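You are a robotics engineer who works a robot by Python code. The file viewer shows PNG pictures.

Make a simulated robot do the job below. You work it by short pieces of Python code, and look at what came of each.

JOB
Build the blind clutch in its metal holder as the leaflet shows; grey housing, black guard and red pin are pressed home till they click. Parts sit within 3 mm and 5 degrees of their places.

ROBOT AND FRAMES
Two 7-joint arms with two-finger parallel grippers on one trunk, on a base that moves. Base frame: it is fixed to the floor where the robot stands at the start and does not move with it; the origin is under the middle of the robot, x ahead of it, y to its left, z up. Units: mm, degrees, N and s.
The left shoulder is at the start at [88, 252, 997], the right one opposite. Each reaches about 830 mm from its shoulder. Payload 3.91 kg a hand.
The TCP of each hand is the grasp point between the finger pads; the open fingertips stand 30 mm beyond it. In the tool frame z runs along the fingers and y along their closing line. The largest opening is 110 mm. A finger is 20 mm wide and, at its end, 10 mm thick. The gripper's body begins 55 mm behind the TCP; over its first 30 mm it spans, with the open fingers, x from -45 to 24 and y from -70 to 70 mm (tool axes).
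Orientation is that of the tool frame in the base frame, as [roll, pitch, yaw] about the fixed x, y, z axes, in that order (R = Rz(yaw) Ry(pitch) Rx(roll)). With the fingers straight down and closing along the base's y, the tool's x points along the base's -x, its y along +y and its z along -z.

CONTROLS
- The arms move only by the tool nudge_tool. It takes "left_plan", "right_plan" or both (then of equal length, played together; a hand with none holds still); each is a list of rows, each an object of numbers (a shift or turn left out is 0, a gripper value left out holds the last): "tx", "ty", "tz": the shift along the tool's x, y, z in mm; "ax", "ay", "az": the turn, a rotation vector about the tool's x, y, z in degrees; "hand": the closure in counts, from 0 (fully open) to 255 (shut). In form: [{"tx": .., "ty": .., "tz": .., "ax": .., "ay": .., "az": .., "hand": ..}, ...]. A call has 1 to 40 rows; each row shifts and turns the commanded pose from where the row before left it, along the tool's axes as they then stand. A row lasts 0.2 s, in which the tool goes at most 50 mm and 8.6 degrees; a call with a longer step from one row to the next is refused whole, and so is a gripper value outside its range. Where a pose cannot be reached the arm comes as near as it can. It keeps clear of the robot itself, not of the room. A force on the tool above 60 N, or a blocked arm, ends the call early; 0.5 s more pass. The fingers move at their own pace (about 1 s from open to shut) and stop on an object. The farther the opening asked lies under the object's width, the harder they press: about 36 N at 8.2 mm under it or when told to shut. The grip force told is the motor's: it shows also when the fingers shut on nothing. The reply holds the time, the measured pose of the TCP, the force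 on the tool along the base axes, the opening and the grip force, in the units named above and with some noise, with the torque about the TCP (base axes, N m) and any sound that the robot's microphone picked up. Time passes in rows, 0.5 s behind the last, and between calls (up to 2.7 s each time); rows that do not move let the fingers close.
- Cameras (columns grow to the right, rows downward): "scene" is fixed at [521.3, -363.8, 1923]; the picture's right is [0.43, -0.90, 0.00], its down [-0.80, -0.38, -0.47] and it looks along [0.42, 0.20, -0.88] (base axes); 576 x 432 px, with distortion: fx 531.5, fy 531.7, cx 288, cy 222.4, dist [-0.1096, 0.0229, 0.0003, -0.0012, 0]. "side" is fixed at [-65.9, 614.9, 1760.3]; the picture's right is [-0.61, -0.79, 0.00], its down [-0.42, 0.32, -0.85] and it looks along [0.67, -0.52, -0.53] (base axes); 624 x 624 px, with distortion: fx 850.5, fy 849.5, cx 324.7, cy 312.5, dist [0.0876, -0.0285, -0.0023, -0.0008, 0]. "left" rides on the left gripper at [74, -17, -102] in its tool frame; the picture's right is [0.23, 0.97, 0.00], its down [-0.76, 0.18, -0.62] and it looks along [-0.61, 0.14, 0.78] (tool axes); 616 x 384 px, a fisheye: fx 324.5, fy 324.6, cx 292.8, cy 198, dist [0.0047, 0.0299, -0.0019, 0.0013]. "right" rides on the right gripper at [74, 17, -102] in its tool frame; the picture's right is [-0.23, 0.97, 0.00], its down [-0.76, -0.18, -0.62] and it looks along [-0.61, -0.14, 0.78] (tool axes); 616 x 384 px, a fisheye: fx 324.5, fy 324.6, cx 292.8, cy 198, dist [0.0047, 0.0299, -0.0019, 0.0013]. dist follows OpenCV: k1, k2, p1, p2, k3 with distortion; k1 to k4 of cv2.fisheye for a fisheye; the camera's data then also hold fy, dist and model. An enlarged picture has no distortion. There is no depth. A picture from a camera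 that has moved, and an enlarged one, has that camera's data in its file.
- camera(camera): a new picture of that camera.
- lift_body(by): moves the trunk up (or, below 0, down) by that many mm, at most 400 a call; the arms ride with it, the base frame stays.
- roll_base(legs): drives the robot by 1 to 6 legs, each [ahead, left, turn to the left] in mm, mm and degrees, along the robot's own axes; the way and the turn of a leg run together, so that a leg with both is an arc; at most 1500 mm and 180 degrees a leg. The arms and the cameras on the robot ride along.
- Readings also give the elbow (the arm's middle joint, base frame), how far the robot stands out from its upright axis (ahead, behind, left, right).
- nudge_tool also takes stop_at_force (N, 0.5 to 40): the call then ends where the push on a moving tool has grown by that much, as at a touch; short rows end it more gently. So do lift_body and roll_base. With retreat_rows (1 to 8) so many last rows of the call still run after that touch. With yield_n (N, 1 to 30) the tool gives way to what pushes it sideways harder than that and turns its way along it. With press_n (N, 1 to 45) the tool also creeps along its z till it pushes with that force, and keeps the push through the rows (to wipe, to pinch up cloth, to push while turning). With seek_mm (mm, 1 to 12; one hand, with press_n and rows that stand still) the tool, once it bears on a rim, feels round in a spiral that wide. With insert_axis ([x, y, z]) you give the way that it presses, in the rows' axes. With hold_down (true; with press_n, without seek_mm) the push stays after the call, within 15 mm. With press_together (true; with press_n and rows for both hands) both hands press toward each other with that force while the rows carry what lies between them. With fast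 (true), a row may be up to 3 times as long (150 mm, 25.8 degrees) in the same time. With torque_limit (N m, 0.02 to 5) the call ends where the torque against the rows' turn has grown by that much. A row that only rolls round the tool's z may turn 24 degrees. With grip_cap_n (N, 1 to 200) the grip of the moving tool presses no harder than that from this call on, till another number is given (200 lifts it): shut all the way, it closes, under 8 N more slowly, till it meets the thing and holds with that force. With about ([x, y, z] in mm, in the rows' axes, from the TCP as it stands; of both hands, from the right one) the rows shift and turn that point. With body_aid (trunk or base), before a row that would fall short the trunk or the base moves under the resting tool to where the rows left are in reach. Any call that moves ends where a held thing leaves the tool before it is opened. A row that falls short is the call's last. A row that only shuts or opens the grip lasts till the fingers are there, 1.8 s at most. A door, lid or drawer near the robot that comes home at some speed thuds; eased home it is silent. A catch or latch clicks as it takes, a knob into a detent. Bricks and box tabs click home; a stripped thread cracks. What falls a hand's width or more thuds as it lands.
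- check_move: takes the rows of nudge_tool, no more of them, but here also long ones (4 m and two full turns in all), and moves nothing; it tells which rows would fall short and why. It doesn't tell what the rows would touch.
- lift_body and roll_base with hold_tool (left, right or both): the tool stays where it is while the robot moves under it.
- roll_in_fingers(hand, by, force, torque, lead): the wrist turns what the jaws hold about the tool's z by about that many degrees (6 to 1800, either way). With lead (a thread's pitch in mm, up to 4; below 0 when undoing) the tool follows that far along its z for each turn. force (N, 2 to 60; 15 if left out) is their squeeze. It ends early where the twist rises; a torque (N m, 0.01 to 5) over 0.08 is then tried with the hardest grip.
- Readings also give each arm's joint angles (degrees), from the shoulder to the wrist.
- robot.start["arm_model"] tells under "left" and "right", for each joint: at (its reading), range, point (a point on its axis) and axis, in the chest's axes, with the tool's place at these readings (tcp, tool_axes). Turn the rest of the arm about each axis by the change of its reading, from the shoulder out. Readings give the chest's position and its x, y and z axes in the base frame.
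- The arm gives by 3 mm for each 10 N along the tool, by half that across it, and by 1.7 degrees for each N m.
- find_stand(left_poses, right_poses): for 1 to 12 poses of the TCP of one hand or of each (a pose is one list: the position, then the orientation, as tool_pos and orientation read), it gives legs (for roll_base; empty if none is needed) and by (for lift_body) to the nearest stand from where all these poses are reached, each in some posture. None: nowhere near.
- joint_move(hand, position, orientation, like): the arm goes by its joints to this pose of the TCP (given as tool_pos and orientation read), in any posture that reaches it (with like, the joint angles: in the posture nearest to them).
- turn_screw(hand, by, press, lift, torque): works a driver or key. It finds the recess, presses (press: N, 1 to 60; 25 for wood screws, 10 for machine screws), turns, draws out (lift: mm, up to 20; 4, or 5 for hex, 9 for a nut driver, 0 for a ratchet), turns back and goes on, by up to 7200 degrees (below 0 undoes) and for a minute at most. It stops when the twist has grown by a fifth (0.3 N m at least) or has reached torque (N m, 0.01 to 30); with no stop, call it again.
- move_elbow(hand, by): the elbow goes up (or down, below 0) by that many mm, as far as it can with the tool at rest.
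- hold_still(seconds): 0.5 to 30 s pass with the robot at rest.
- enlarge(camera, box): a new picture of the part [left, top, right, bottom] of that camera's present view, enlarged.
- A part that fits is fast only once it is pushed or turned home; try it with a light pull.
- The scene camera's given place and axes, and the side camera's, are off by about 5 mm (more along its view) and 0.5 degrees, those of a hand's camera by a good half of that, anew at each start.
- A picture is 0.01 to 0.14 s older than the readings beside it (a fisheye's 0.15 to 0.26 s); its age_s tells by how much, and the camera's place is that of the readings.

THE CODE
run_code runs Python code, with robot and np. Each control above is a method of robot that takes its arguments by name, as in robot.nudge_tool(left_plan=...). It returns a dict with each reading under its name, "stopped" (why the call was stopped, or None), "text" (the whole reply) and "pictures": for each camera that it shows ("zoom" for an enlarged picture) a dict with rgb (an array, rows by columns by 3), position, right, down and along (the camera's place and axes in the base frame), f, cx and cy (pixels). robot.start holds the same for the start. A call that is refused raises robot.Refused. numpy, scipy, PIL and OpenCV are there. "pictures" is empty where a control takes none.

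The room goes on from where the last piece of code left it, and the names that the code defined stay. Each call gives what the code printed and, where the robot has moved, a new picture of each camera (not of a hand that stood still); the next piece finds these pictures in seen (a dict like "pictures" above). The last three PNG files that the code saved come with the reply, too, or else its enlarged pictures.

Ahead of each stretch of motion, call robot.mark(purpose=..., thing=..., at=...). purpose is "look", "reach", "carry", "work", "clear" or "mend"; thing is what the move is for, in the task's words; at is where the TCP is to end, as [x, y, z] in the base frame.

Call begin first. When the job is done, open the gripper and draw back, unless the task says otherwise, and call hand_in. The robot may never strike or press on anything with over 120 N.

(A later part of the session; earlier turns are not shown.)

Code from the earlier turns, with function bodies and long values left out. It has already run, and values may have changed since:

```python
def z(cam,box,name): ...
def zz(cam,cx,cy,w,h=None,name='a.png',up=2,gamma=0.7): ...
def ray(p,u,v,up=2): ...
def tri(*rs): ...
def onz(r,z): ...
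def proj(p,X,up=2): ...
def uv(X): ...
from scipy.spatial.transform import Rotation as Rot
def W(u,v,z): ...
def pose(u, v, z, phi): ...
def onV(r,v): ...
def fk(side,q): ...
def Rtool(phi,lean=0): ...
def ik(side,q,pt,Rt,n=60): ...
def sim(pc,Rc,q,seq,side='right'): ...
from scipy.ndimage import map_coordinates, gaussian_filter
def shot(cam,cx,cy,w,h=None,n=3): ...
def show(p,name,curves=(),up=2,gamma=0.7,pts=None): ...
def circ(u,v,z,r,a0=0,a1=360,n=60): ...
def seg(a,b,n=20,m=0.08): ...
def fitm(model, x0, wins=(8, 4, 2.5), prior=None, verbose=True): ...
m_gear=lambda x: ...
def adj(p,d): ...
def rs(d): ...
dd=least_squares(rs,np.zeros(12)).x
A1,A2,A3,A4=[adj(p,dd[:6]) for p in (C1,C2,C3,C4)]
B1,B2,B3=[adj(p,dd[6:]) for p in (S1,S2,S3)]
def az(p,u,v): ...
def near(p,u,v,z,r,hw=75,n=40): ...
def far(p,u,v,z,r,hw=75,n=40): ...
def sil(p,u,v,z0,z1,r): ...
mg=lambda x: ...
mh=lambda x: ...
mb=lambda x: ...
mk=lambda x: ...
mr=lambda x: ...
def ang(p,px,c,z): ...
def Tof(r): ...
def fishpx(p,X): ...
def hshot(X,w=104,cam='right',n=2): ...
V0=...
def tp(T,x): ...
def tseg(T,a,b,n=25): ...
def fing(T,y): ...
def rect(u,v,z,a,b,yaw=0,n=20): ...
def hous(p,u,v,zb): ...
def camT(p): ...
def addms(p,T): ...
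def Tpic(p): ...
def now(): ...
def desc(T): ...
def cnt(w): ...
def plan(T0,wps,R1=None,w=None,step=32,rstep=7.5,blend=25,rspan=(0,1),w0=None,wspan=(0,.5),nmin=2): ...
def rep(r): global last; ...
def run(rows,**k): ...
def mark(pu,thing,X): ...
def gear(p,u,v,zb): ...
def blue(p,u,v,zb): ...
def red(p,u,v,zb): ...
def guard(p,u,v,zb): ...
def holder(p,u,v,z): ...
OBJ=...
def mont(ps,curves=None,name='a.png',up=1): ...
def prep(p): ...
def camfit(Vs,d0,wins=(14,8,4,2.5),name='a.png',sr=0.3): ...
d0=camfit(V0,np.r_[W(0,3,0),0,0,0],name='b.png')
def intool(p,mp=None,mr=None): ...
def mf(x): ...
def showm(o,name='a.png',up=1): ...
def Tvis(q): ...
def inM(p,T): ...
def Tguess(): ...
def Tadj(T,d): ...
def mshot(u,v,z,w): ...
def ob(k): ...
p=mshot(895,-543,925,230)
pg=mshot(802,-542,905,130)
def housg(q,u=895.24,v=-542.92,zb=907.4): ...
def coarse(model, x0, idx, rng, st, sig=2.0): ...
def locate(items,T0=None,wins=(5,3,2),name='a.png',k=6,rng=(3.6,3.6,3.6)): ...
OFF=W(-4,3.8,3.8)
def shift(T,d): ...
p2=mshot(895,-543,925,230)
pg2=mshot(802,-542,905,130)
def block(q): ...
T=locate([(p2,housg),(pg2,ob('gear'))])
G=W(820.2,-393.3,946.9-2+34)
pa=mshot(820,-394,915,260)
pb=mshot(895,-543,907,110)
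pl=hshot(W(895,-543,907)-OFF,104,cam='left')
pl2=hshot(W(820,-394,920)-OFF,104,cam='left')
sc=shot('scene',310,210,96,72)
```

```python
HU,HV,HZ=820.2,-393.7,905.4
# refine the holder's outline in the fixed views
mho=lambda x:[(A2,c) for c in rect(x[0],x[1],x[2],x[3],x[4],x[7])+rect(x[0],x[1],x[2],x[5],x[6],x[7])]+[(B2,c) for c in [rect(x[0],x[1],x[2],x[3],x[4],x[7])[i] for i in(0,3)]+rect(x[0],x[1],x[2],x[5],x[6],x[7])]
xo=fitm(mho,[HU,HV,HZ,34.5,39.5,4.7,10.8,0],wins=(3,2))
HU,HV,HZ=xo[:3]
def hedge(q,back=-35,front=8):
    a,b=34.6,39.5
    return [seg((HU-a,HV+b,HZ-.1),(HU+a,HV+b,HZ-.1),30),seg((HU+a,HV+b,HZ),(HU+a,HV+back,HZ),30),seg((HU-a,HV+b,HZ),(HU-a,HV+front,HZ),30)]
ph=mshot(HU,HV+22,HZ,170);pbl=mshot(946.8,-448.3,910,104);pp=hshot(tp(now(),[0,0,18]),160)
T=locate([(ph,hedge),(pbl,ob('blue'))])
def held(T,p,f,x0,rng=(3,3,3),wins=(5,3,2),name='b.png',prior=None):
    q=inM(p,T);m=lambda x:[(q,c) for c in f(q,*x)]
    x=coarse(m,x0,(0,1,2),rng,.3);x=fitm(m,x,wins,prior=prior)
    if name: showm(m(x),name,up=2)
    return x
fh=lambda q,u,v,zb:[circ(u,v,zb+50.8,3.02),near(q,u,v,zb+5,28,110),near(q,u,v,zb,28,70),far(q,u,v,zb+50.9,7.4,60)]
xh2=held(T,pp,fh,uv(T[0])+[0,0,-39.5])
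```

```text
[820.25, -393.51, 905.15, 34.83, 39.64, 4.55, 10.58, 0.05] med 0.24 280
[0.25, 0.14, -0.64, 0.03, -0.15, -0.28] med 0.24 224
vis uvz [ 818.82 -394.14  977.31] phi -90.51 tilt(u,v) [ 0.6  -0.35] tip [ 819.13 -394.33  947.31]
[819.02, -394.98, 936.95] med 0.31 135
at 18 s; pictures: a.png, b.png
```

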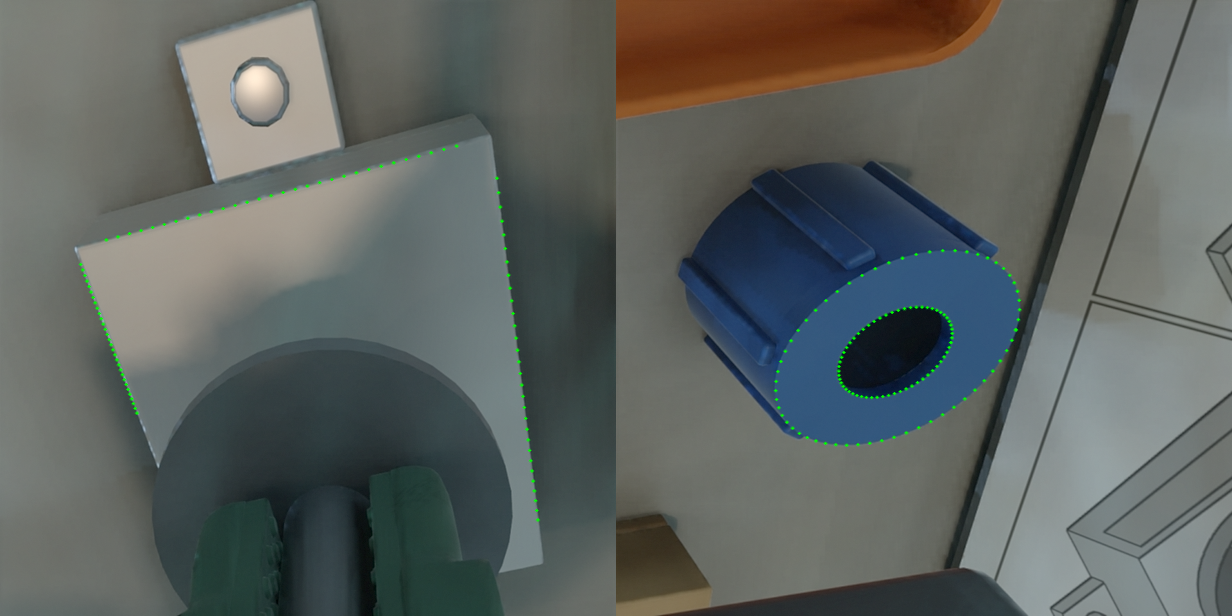

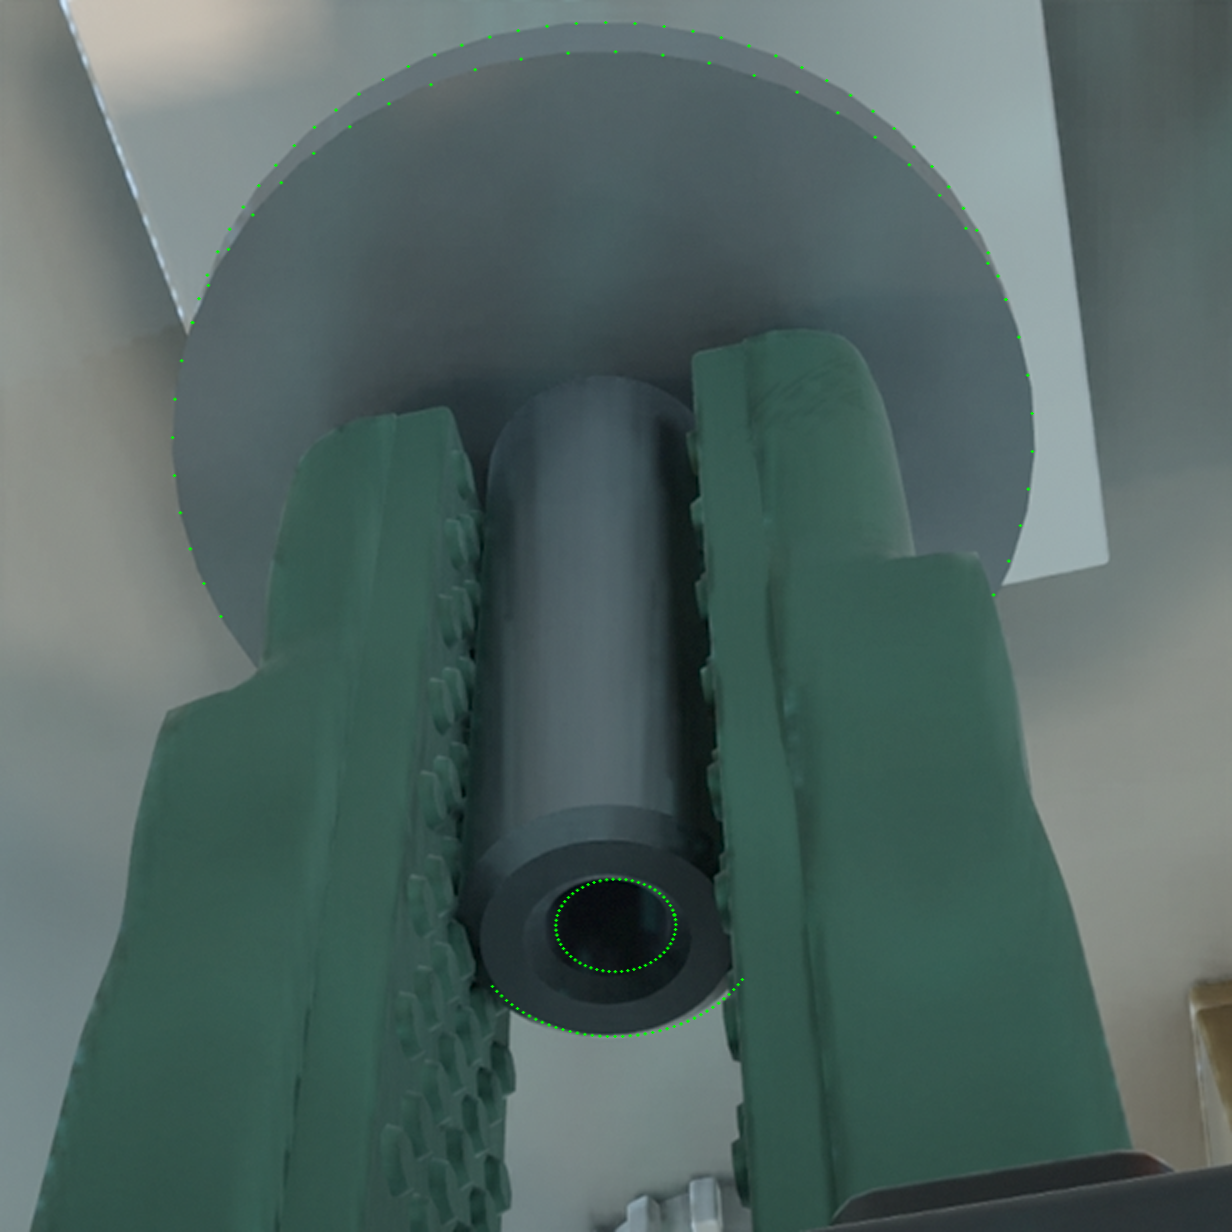

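```python
def goal(T,Xobj,Xgoal,R1):
    # TCP place that brings the held point Xobj to Xgoal with the hand at R1
    return Xgoal-R1@(T[1].T@(Xobj-T[0]))
R1=Rtool(-90.4);G=goal(T,W(*xh2),W(HU,HV,HZ+18),R1)
mark('carry','grey housing',G-OFF)
run(plan(T,[G],R1,step=6)+[{},{}]);
ph=mshot(HU,HV+22,HZ,180);pbl=mshot(946.8,-448.3,910,104);pp=hshot(tp(now(),[0,0,18]),160)
T=locate([(ph,lambda q:hedge(q,-35,0)),(pbl,ob('blue'))])
fh=lambda q,u,v,zb:[near(q,u,v,zb+5,28,110),near(q,u,v,zb,28,70)]
xh2=held(T,pp,fh,uv(T[0])+[0,-.5,-40.3],name=None,rng=(1,1,1))
```

```text
clock: 18.9 | right_ft_force: [0.5, -0.3, -0.1] | right_mean force: [0.12, 0.44, -0.17] | right_wrist_torque: [-0.05, 0.0, -0.03] | right_gripper_width: 13.5 | right_grasp_force: 36.2 | right_joint angles: [143.2, 48.9, -101.1, 119.8, -74.9, 87.6, -43.4] | right joints allow a turn about the tool's z of: [220.0, -130.0] | chest position: [535.2, 163.9, 1082.9] | stops so far: 1
   uvz [ 824.44 -396.46  961.47] phi -90.60 tilt(u,v) [-0.03  0.19] tip [ 824.42 -396.36  931.47] read [ 825.1  -395.64  960.8 ] elbow [ 592. -598. 1154.]
[-0.0, 0.17, -1.32, 0.06, -0.24, -0.31] med 0.26 227
vis uvz [ 820.84 -392.09  963.61] phi -90.55 tilt(u,v) [0.18 0.1 ] tip [ 820.93 -392.04  933.61]
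[820.82, -392.6, 923.54] med 0.25 78
at 19 s; pictures: scene, right, side, a.png
```

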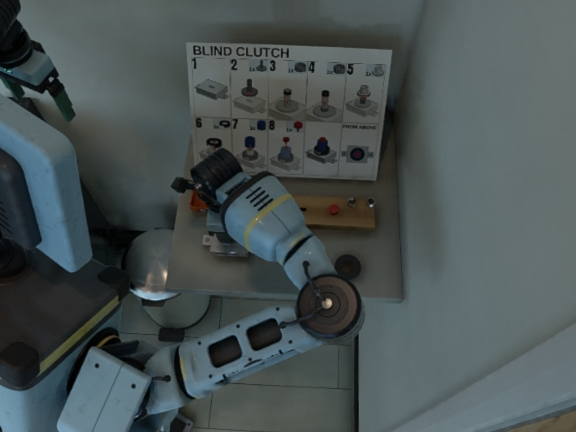

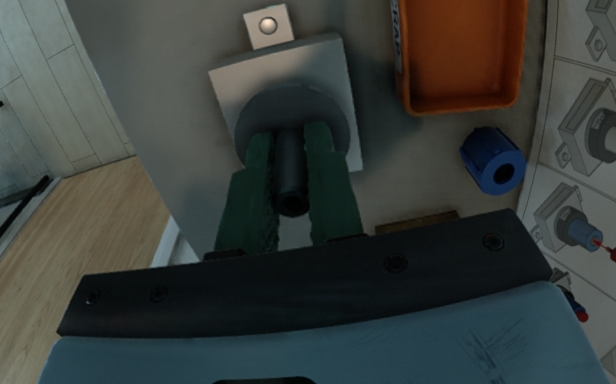

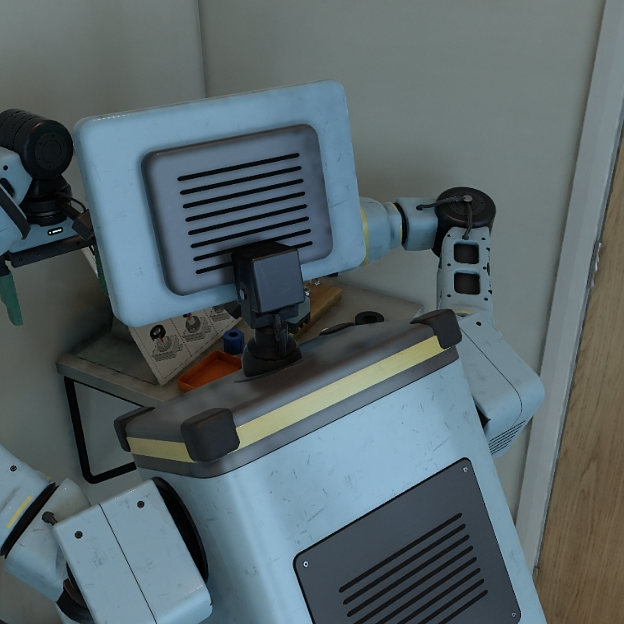

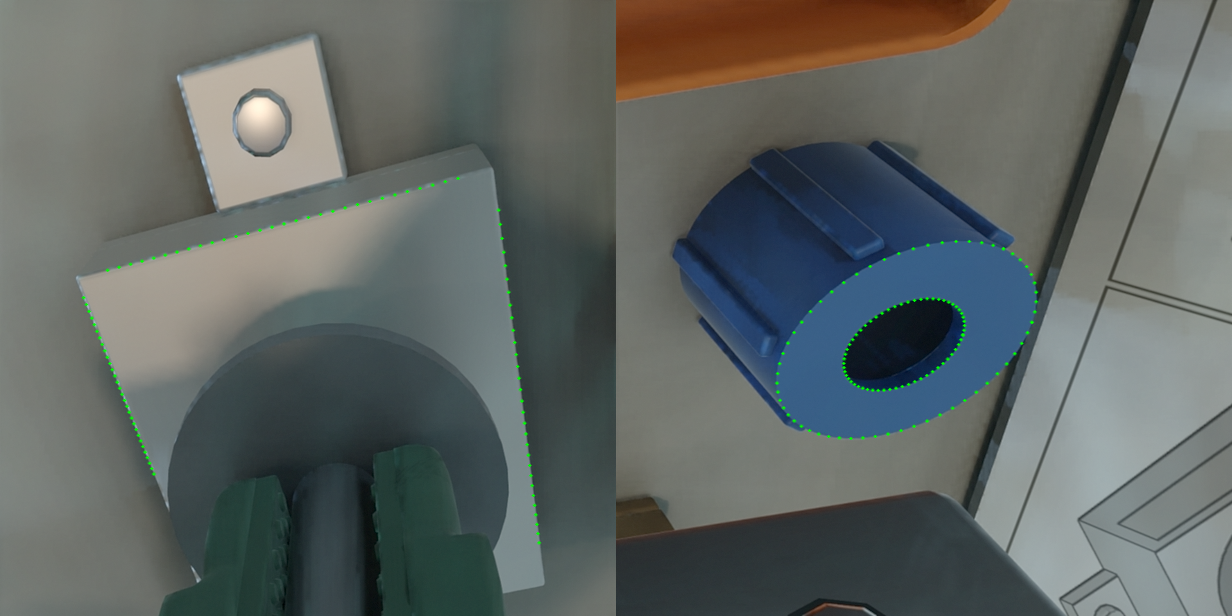

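```python
mark('work','grey housing',W(HU,HV,HZ+40)-OFF)
rows=[shift(T,W(-0.5,-0.75,-1))]+[shift(T,W(0,0,-2.5))]*8
run(rows,stop_at_force=7);
def chk_h(nm='a.png'):
    global T,xh2
    ph=mshot(HU,HV+22,HZ,190);pbl=mshot(946.8,-448.3,910,104);pp=hshot(tp(now(),[0,0,18]),160)
    T=locate([(ph,lambda q:hedge(q,-35,0)),(pbl,ob('blue'))],name=nm)
    xh2=held(T,pp,fh,uv(T[0])+[0,-.5,-39.3],name=None,rng=(1.5,1.5,3))
chk_h()
```

```text
clock: 21.0 | right_ft_force: [0.2, -1.1, 5.0] | right_wrist_torque: [-0.03, 0.02, -0.03] | right_gripper_width: 13.5 | right_grasp_force: 35.7 | right_joint angles: [141.1, 49.3, -102.0, 120.6, -77.5, 86.0, -43.0] | right joints allow a turn about the tool's z of: [220.0, -130.0] | chest position: [534.9, 164.0, 1083.0] | stops so far: 1
   uvz [ 823.85 -396.96  941.98] phi -90.60 tilt(u,v) [0.06 0.16] tip [ 823.88 -396.88  911.98] read [ 823.56 -396.73  942.7 ] elbow [ 591. -603. 1147.]
[1.01, -0.27, -0.78, 0.07, -0.09, -0.19] med 0.27 197
vis uvz [ 820.53 -393.69  945.36] phi -90.44 tilt(u,v) [0.14 0.16] tip [ 820.6  -393.6   915.36]
[820.53, -394.24, 905.21] med 0.23 78
at 21 s; pictures: scene, right, side, a.png
```

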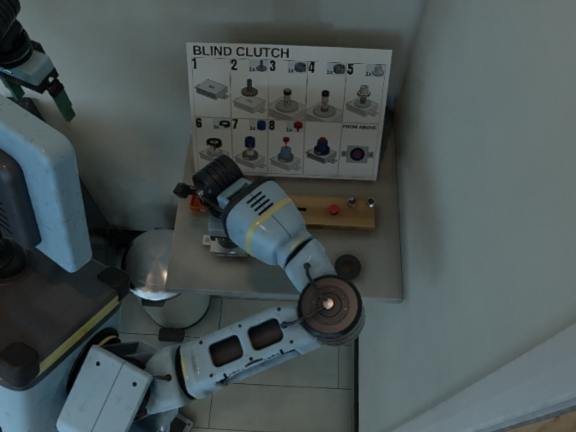

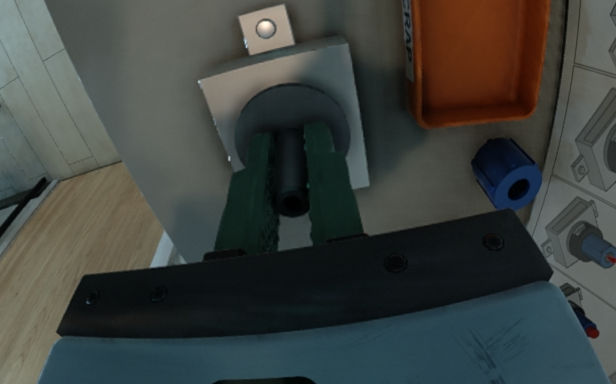

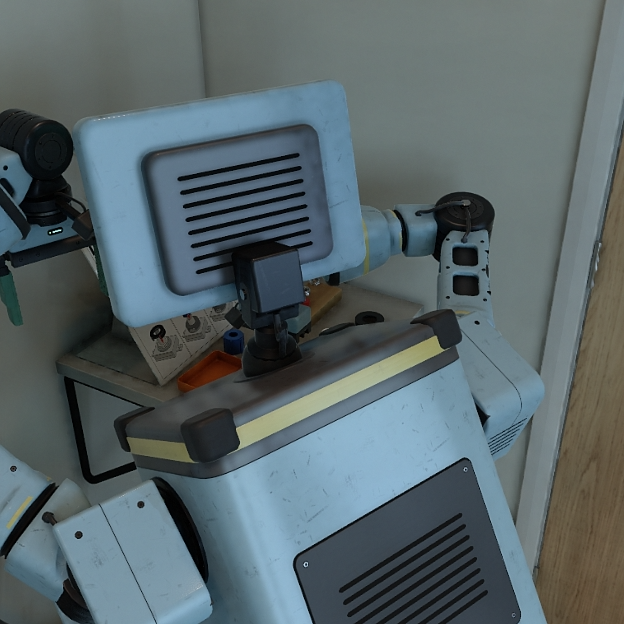

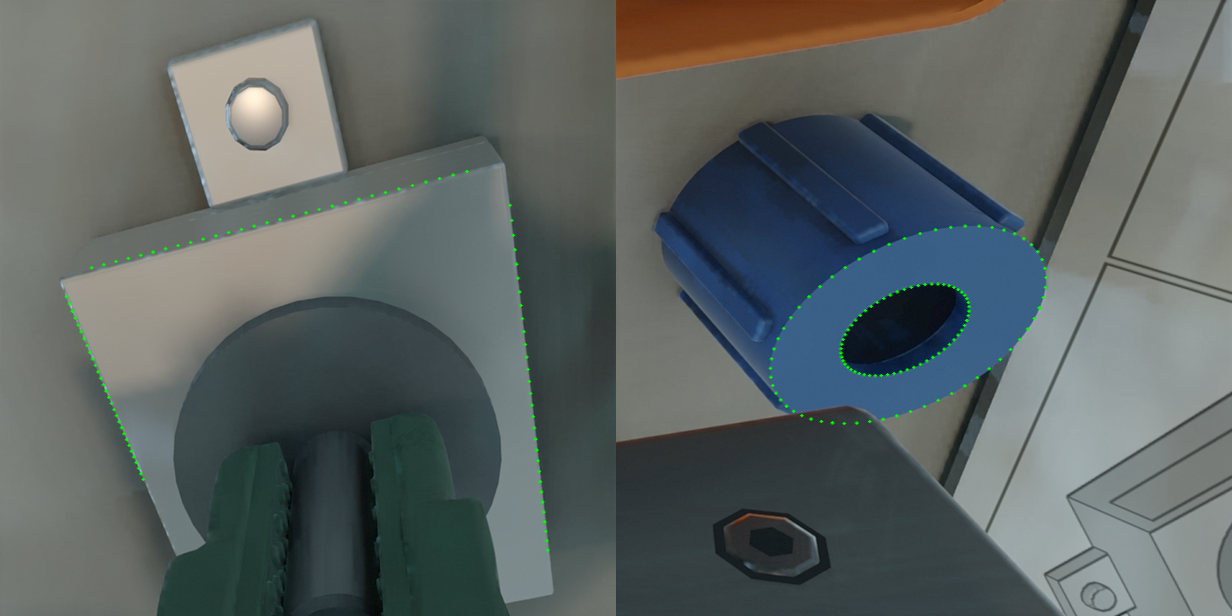

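```python
mark('work','grey housing',W(HU,HV,HZ+40)-OFF)
r=run([{}]*6,press_n=25);print(r['text'][-400:])
```

```text
clock: 22.4 | right_ft_force: [-0.8, -3.4, 24.6] | right_mean force: [-1.39, -3.43, 20.9] | right_wrist_torque: [-0.07, 0.16, 0.0] | right_gripper_width: 13.5 | right_grasp_force: 36.0 | right_joint angles: [140.7, 49.4, -101.9, 120.6, -77.8, 86.0, -43.0] | right joints allow a turn about the tool's z of: [220.0, -130.0] | chest position: [532.7, 164.4, 1083.2] | heard: snap | stops so far: 1
   uvz [ 823.11 -397.13  942.1 ] phi -90.61 tilt(u,v) [0.24 0.17] tip [ 823.24 -397.04  912.1 ] read [ 823.86 -397.29  941.4 ] elbow [ 591. -600. 1146.]
6.0, -43.0]
right_elbow: [778.6, -321.1, 1146.2]
right joints allow a turn about the tool's z of: [220.0, -130.0]
trunk travel left (down, up): [-336.0, 178.0]
robot x, y, heading: [476.8, 166.3, 0.1]
stands out: [497.0, 310.0, 465.0, 554.0]
chest position: [532.7, 164.4, 1083.2]
chest axes: [[0.8521, -0.0014, -0.5233], [0.0016, 1.0, -0.0002], [0.5233, -0.0006, 0.8521]]
heard: snap
stops so far: 1
at 22 s; pictures: scene, side
```

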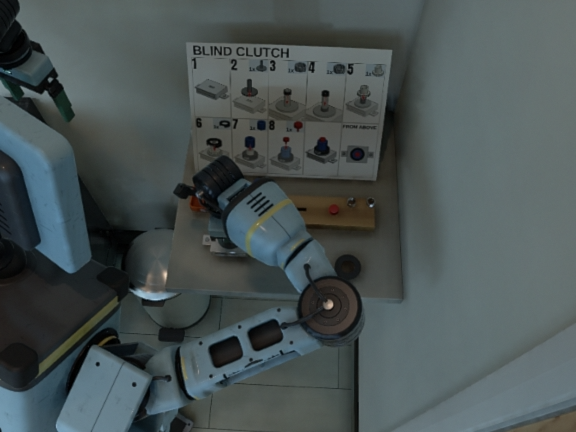

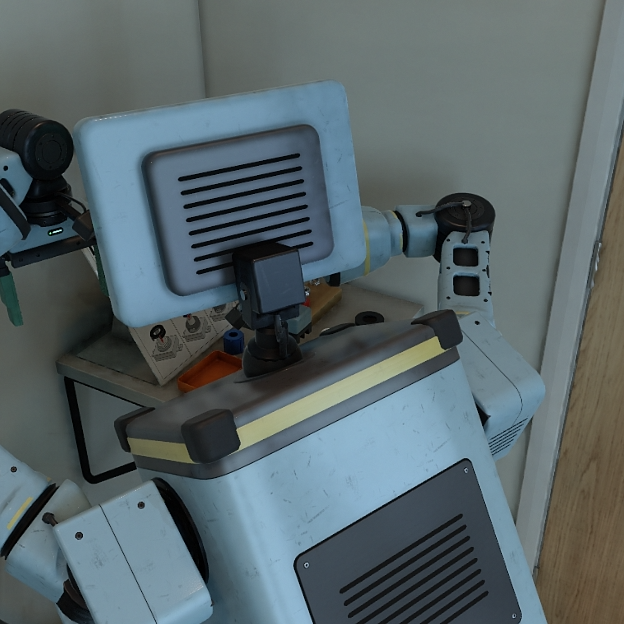

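```python
def fz(r): return r.get('right_mean force',r['right_ft_force'])[2]
r=run([{},{}])
up=max(0,fz(r))*0.3+1.4
r=run([{'tz':-up/2},{'tz':-up/2},{},{},{}]);chk_h()
```

```text
clock: 22.9 | right_ft_force: [-1.7, -3.4, 25.6] | right_mean force: [-1.54, -3.74, 24.33] | right_wrist_torque: [-0.07, 0.19, -0.01] | right_gripper_width: 13.5 | right_grasp_force: 36.0 | right_joint angles: [140.7, 49.4, -101.9, 120.6, -77.8, 86.0, -43.0] | right joints allow a turn about the tool's z of: [220.0, -130.0] | chest position: [532.7, 164.5, 1083.2] | stops so far: 1
   uvz [ 823.15 -397.06  942.12] phi -90.62 tilt(u,v) [0.25 0.16] tip [ 823.28 -396.98  912.12] read [ 823.86 -397.29  941.4 ] elbow [ 591. -600. 1146.]
clock: 24.0 | right_ft_force: [-0.7, -0.7, 6.1] | right_mean force: [-1.19, -0.95, 6.02] | right_wrist_torque: [0.0, 0.01, 0.02] | right_gripper_width: 13.5 | right_grasp_force: 35.9 | right_joint angles: [140.7, 49.5, -101.7, 120.8, -77.8, 86.2, -42.9] | right joints allow a turn about the tool's z of: [220.0, -130.0] | chest position: [535.8, 164.1, 1081.4] | stops so far: 1
   uvz [ 823.2  -397.1   942.11] phi -90.61 tilt(u,v) [0.17 0.18] tip [ 823.29 -397.    912.11] read [ 823.86 -397.29  941.4 ] elbow [ 589. -602. 1143.]
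[0.63, -0.1, -1.23, -0.02, -0.23, -0.22] med 0.27 201
vis uvz [ 820.07 -393.73  944.32] phi -90.47 tilt(u,v) [0.29 0.09] tip [ 820.22 -393.69  914.32]
[820.14, -394.4, 904.23] med 0.24 78
at 24 s; pictures: scene, side, a.png
```

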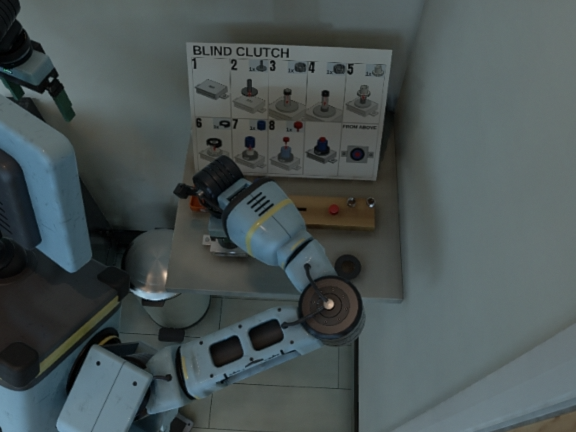

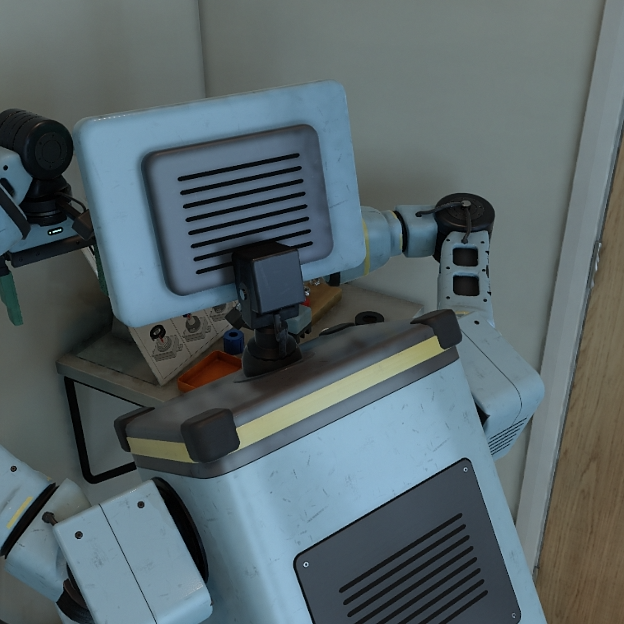

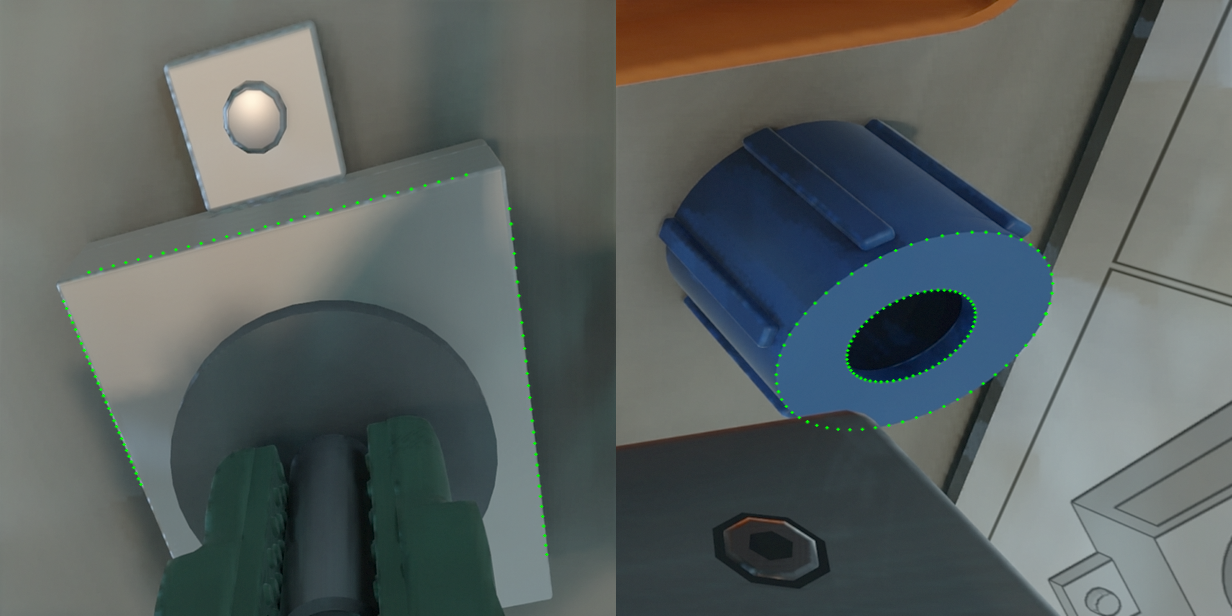

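```python
r=run([{'tz':-2.4},{'tz':-2.4},{},{},{}]);chk_h(None)
```

```text
clock: 25.1 | right_ft_force: [-1.3, 0.1, -7.0] | right_mean force: [-0.62, 0.06, -5.83] | right_wrist_torque: [0.05, -0.1, -0.01] | right_gripper_width: 13.5 | right_grasp_force: 36.6 | right_joint angles: [140.6, 49.5, -101.5, 120.8, -77.7, 86.2, -42.9] | right joints allow a turn about the tool's z of: [220.0, -130.0] | chest position: [535.7, 163.5, 1082.5] | stops so far: 1
   uvz [ 823.29 -396.81  941.16] phi -90.64 tilt(u,v) [0.05 0.17] tip [ 823.32 -396.72  911.16] read [ 823.91 -397.42  941.4 ] elbow [ 589. -602. 1143.]
[0.62, -0.29, -0.83, 0.01, -0.25, -0.17] med 0.27 200
vis uvz [ 820.06 -393.82  944.25] phi -90.44 tilt(u,v) [0.26 0.15] tip [ 820.2  -393.74  914.25]
[820.12, -394.44, 904.19] med 0.22 77
at 25 s; pictures: scene, side, 225_zoom.png, 228_zoom.png, 229_zoom.png
```

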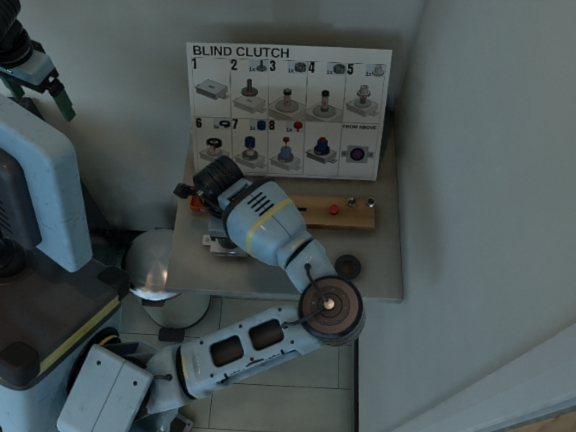

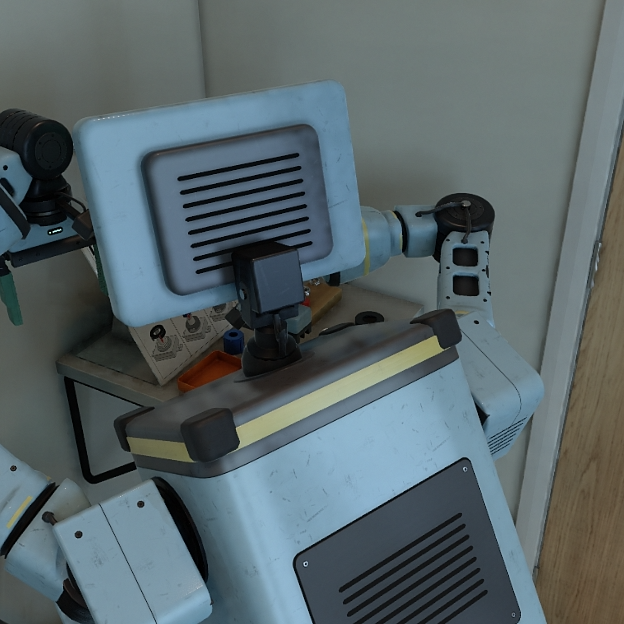

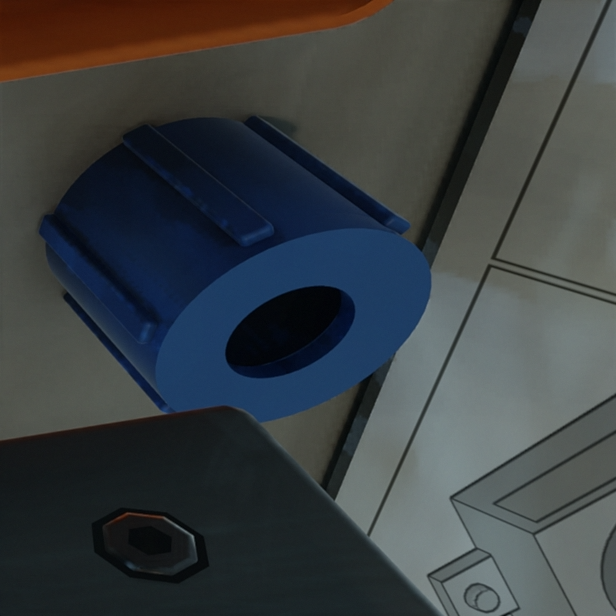

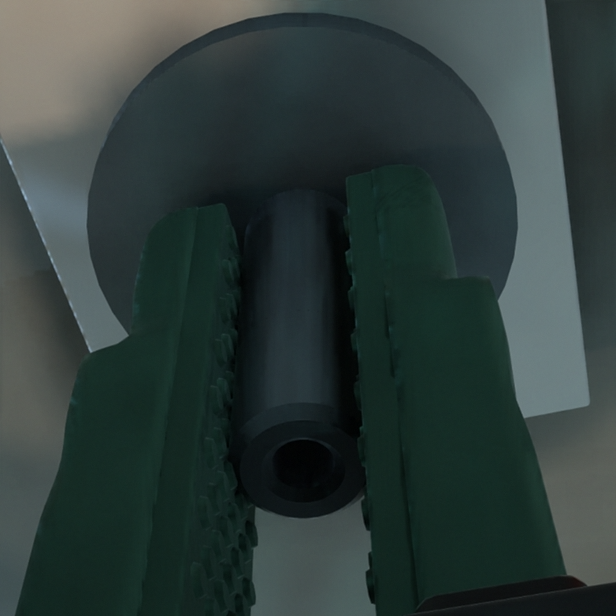

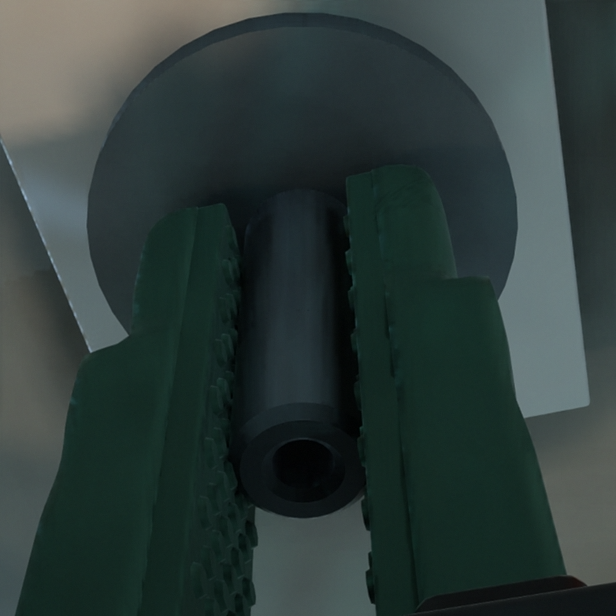

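```python
def spring(q,u,v,zb): return [far(q,u,v,zb+9.4,9.65,70),near(q,u,v,zb+0.9,9.65,70)]+sil(q,u,v,zb+1,zb+9,9.65)
OBJ['sp1']=(spring,[915.2,-650.85,907.0]);OBJ['sp2']=(spring,[918.3,-693.25,906.8])
Tc=(T[0]+[0,0,2.7],T[1])
mark('clear','grey housing',Tc[0]+[0,0,55]-OFF)
run([{'hand':cnt(36)}])
G=W(915.2,-650.85,954)
mark('reach','first spring',G-OFF)
run(plan(Tc,[Tc[0]+[0,0,62],G+[0,0,35],G],Rtool(-90),blend=28)+[{},{}]);
ps1=mshot(915.2,-650.85,912,104);ps2=mshot(918.3,-693.25,912,104);pr=mshot(895.4,-612.5,912,104)
T=locate([(ps1,ob('sp1')),(pr,ob('red'))]);show(ps2,'b.png',spring(inM(ps2,T),*OBJ['sp2'][1]),up=1);
```

```text
clock: 26.1 | right_ft_force: [0.5, 0.8, 0.0] | right_mean force: [-0.06, -0.22, -0.72] | right_wrist_torque: [0.03, -0.01, -0.02] | right_gripper_width: 35.8 | right_grasp_force: 0.0 | right_joint angles: [140.6, 49.5, -101.5, 120.8, -77.8, 86.3, -42.9] | right joints allow a turn about the tool's z of: [220.0, -130.0] | chest position: [535.6, 163.6, 1082.6] | stops so far: 1
   uvz [ 823.45 -396.86  941.36] phi -90.65 tilt(u,v) [0.1  0.17] tip [ 823.5  -396.77  911.36] read [ 824.04 -397.37  941.6 ] elbow [ 589. -602. 1143.]
clock: 30.0 | right_ft_force: [0.2, 0.2, 0.0] | right_mean force: [0.05, 0.15, 0.02] | right_wrist_torque: [0.01, -0.01, -0.01] | right_gripper_width: 35.8 | right_grasp_force: 0.1 | right_joint angles: [134.2, 45.3, -101.4, 63.3, -81.2, 92.6, -95.8] | right joints allow a turn about the tool's z of: [270.0, -70.0] | chest position: [534.2, 164.1, 1084.4] | stops so far: 1
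   uvz [ 918.31 -654.56  949.56] phi -90.13 tilt(u,v) [-0.57 -0.14] tip [ 918.01 -654.63  919.56] read [ 917.31 -654.45  949.9 ] elbow [ 619. -592. 1124.]
[0.23, 2.44, -0.24, -1.24, 0.05, 0.36] med 0.47 188
vis uvz [ 914.97 -648.55  953.29] phi -89.40 tilt(u,v) [-1.11 -1.3 ] tip [ 914.39 -649.23  923.3 ]
at 30 s; pictures: scene, right, side, a.png, b.png
```

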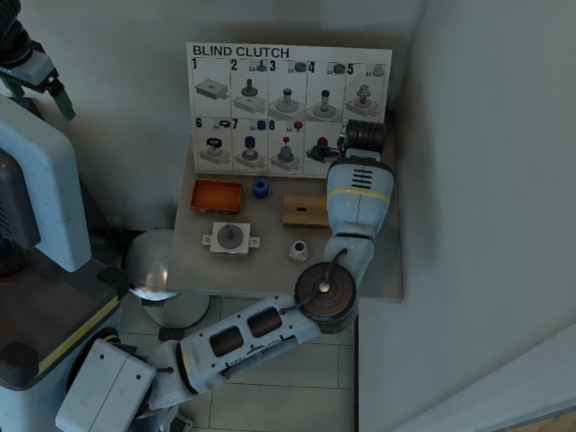

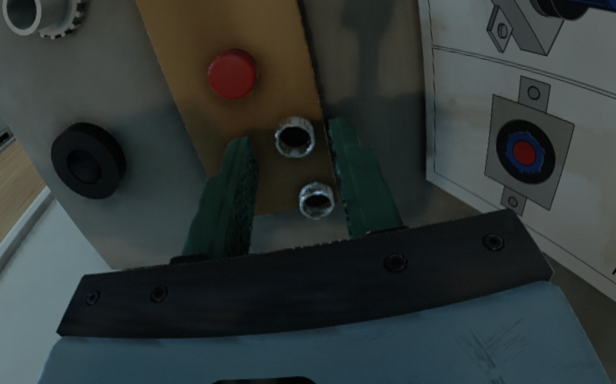

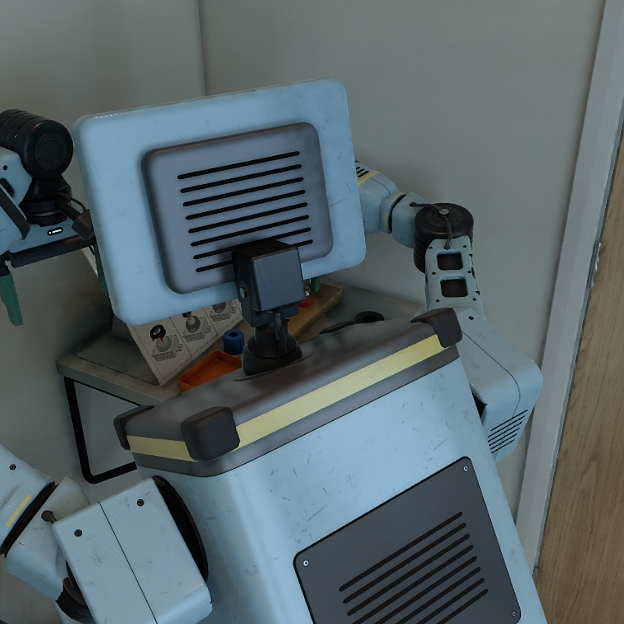

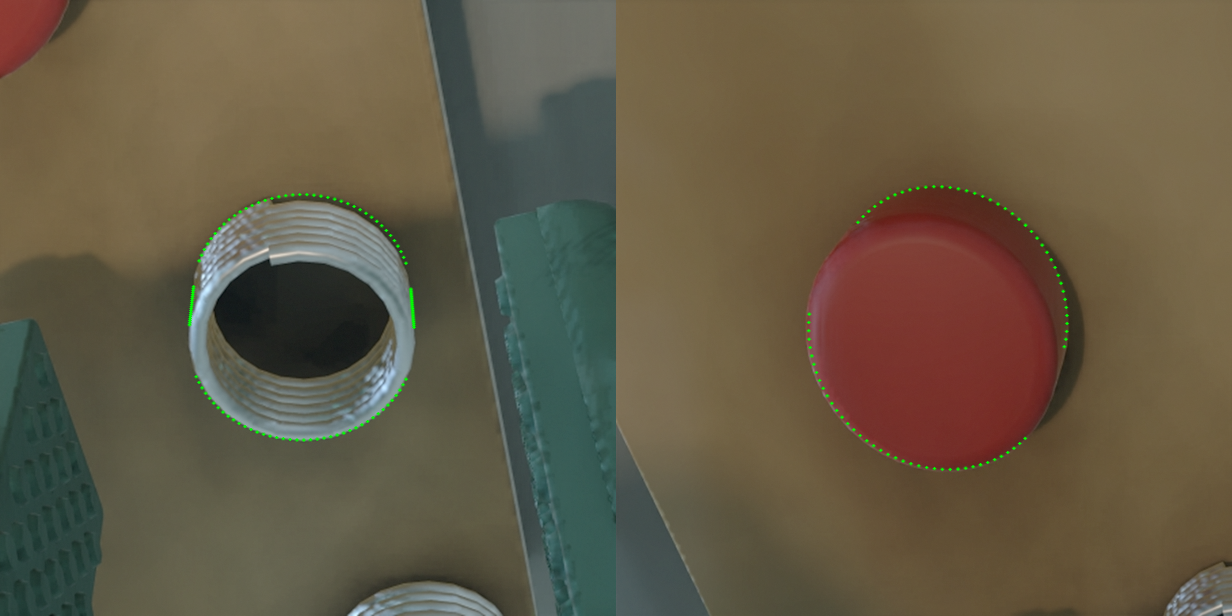

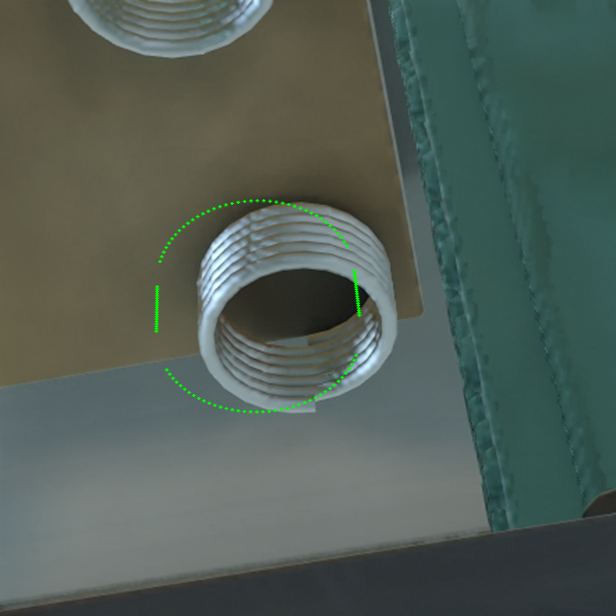

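```python
mbk=lambda x:[(p,c) for p in (A1,B1) for c in rect(x[0],x[1],x[2],x[3],x[4],x[5],n=40)]
xbk=fitm(mbk,[895.2,-602.8,907,34.6,99.5,0],wins=(4,2))
def blk(q):
    a,b,zb=xbk[3],xbk[4],xbk[2];u,v=xbk[:2]
    return [seg((u+a,-590,zb),(u+a,v-b,zb),40),seg((u-a,-590,zb),(u-a,-655,zb),30),seg((u-4,v-b,zb),(u+14,v-b,zb),15)]
pbk=mshot(895,-640,907,240);pgd=mshot(770,-645,892,110)
T=locate([(pbk,blk),(pr,ob('red')),(pgd,ob('guard'))])
xs1=held(T,ps1,spring,OBJ['sp1'][1],rng=(6,6,0),name=None,prior=lambda x:np.repeat((x[2]-907)*3,10))
xs2=held(T,ps2,spring,OBJ['sp2'][1],rng=(6,6,0),name=None,prior=lambda x:np.repeat((x[2]-907)*3,10))
sd=shot('side',300,310,104);q=adj(sd,dd[6:]);show(q,'b.png',spring(q,*OBJ['sp1'][1])+spring(q,*OBJ['sp2'][1])+red(q,*OBJ['red'][1]),up=1)
qq=[adj(V0['hous'],d0),inM(ps2,T)];mont(qq,[spring(qq[0],*OBJ['sp1'][1])+spring(qq[0],*OBJ['sp2'][1]),spring(qq[1],*xs2)],'c.png')
```

```text
[895.19, -602.46, 907.14, 34.8, 99.52, 0.03] med 0.19 300
[-0.28, 1.36, -0.86, -0.56, -0.05, -0.45] med 0.31 276
vis uvz [ 914.08 -649.35  952.67] phi -90.22 tilt(u,v) [-0.76 -0.71] tip [ 913.68 -649.71  922.67]
[914.48, -651.46, 905.97] med 0.44 109
[917.51, -693.8, 907.01] med 0.42 94
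at 30 s; pictures: a.png, b.png, c.png
```

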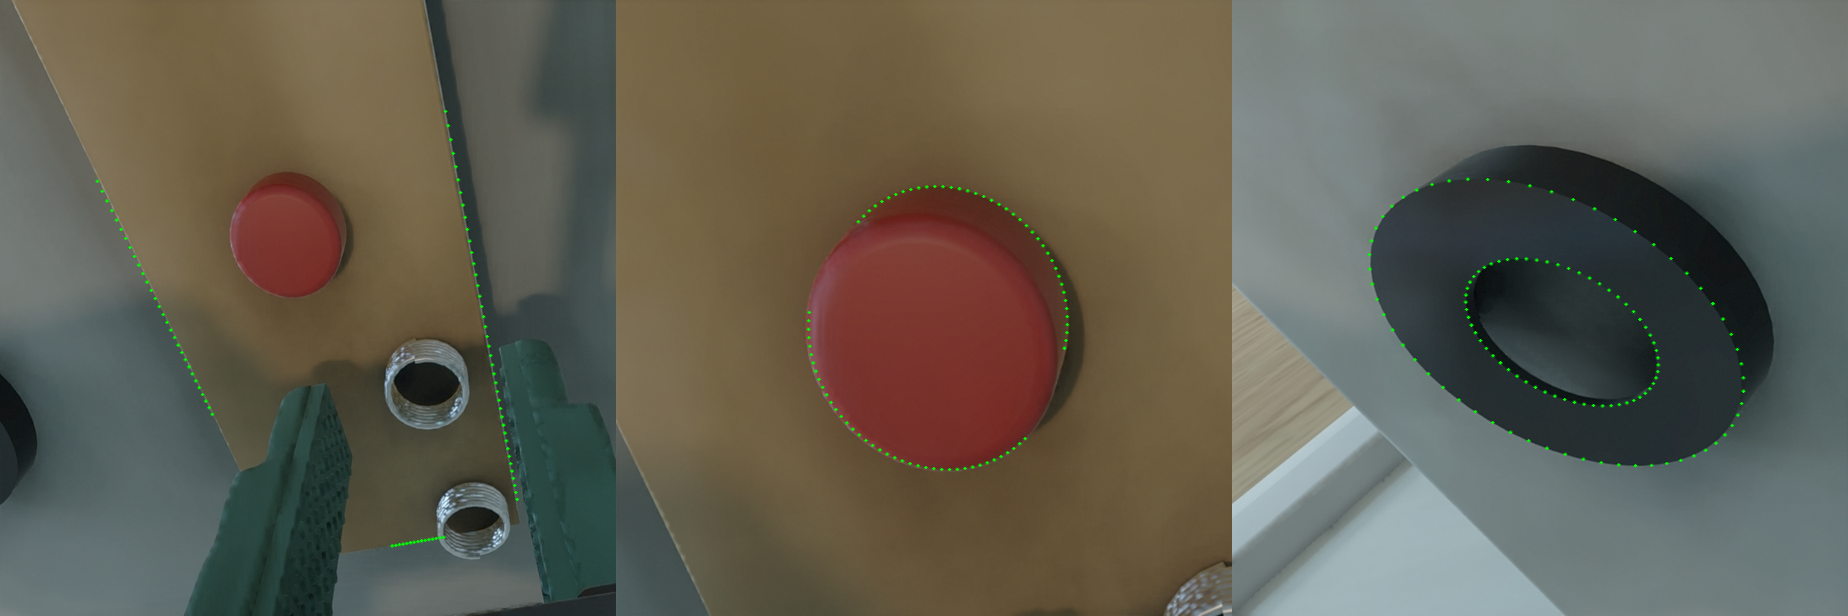

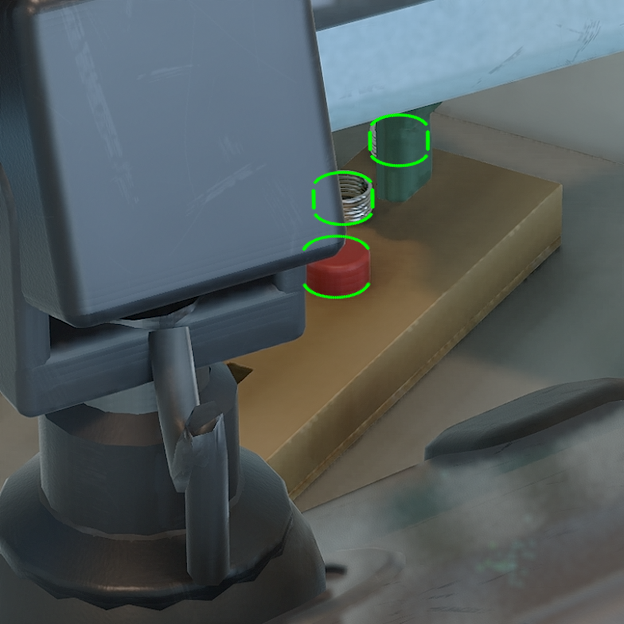

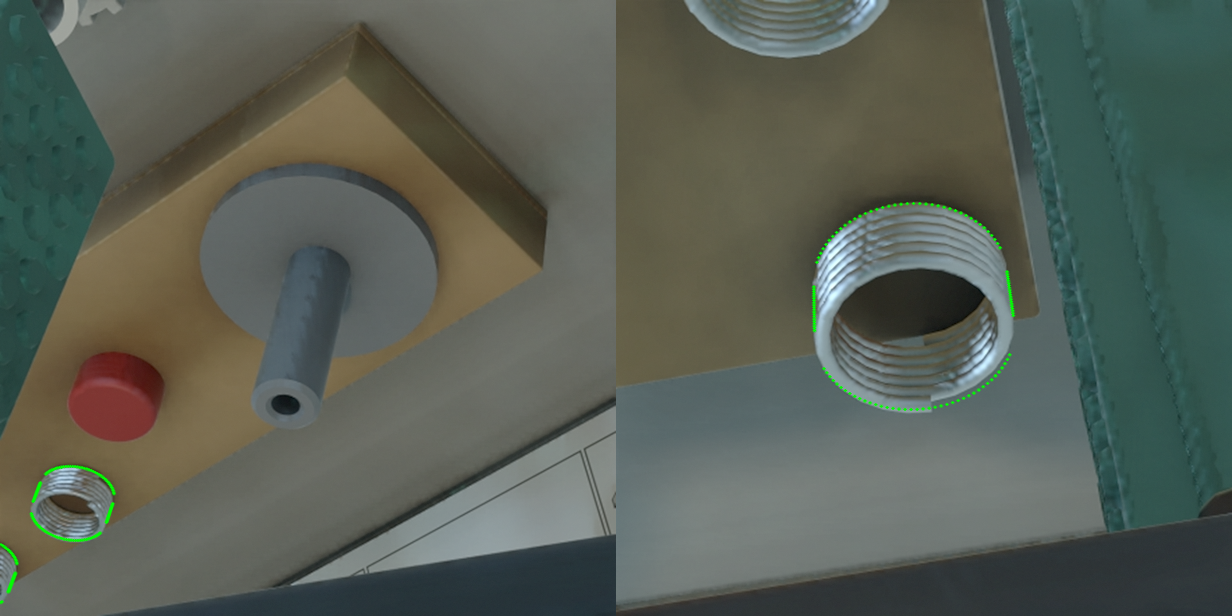

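```python
def soft(T):
    # blend the seen tilt with the read one, keeping the fingertips' place
    R=Rot.from_matrix([T[1],Tguess()[1]]).mean().as_matrix();return tp(T,[0,0,30])[0]-R[:,2]*30,R
Ts=soft(T)
G=W(914.5,-651.0,938.7);mark('reach','first spring',G-OFF)
run(plan(Ts,[G],Rtool(-90),step=7)+[{'hand':255},{},{}],grip_cap_n=12);
ps1=mshot(915.2,-650.85,912,104);pr=mshot(895.4,-612.5,912,104);pbk=mshot(895,-640,907,240);pgd=mshot(770,-645,892,110)
def blk2(q):
    a,b,zb=xbk[3],xbk[4],xbk[2];u,v=xbk[:2]
    return [seg((u+a,-590,zb),(u+a,-636,zb),30),seg((u-a,-590,zb),(u-a,-665,zb),30)]
T=locate([(pbk,blk2),(pr,ob('red')),(pgd,ob('guard'))])
xs1=held(T,ps1,spring,OBJ['sp1'][1],rng=(3,3,0),prior=lambda x:np.repeat((x[2]-907)*3,30))
```

```text
clock: 33.0 | right_ft_force: [0.3, 0.5, 0.2] | right_mean force: [-0.07, 0.03, 0.06] | right_wrist_torque: [0.01, 0.01, 0.0] | right_gripper_width: 18.9 | right_grasp_force: 10.2 | right_joint angles: [132.7, 45.6, -101.2, 63.1, -81.2, 90.9, -96.2] | right joints allow a turn about the tool's z of: [270.0, -70.0] | chest position: [534.1, 164.1, 1084.4] | stops so far: 1
   uvz [ 920.11 -655.96  936.03] phi -90.11 tilt(u,v) [-0.05  0.38] tip [ 920.08 -655.77  906.03] read [ 920.45 -655.24  936.  ] elbow [ 620. -595. 1117.]
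[-1.03, 0.24, -1.46, -0.3, 0.14, -0.4] med 0.29 252
vis uvz [ 915.43 -651.18  938.36] phi -90.16 tilt(u,v) [-0.37  0.12] tip [ 915.23 -651.11  908.36]
[915.25, -651.44, 907.01] med 0.24 112
at 33 s; pictures: scene, right, side, a.png, b.png
```

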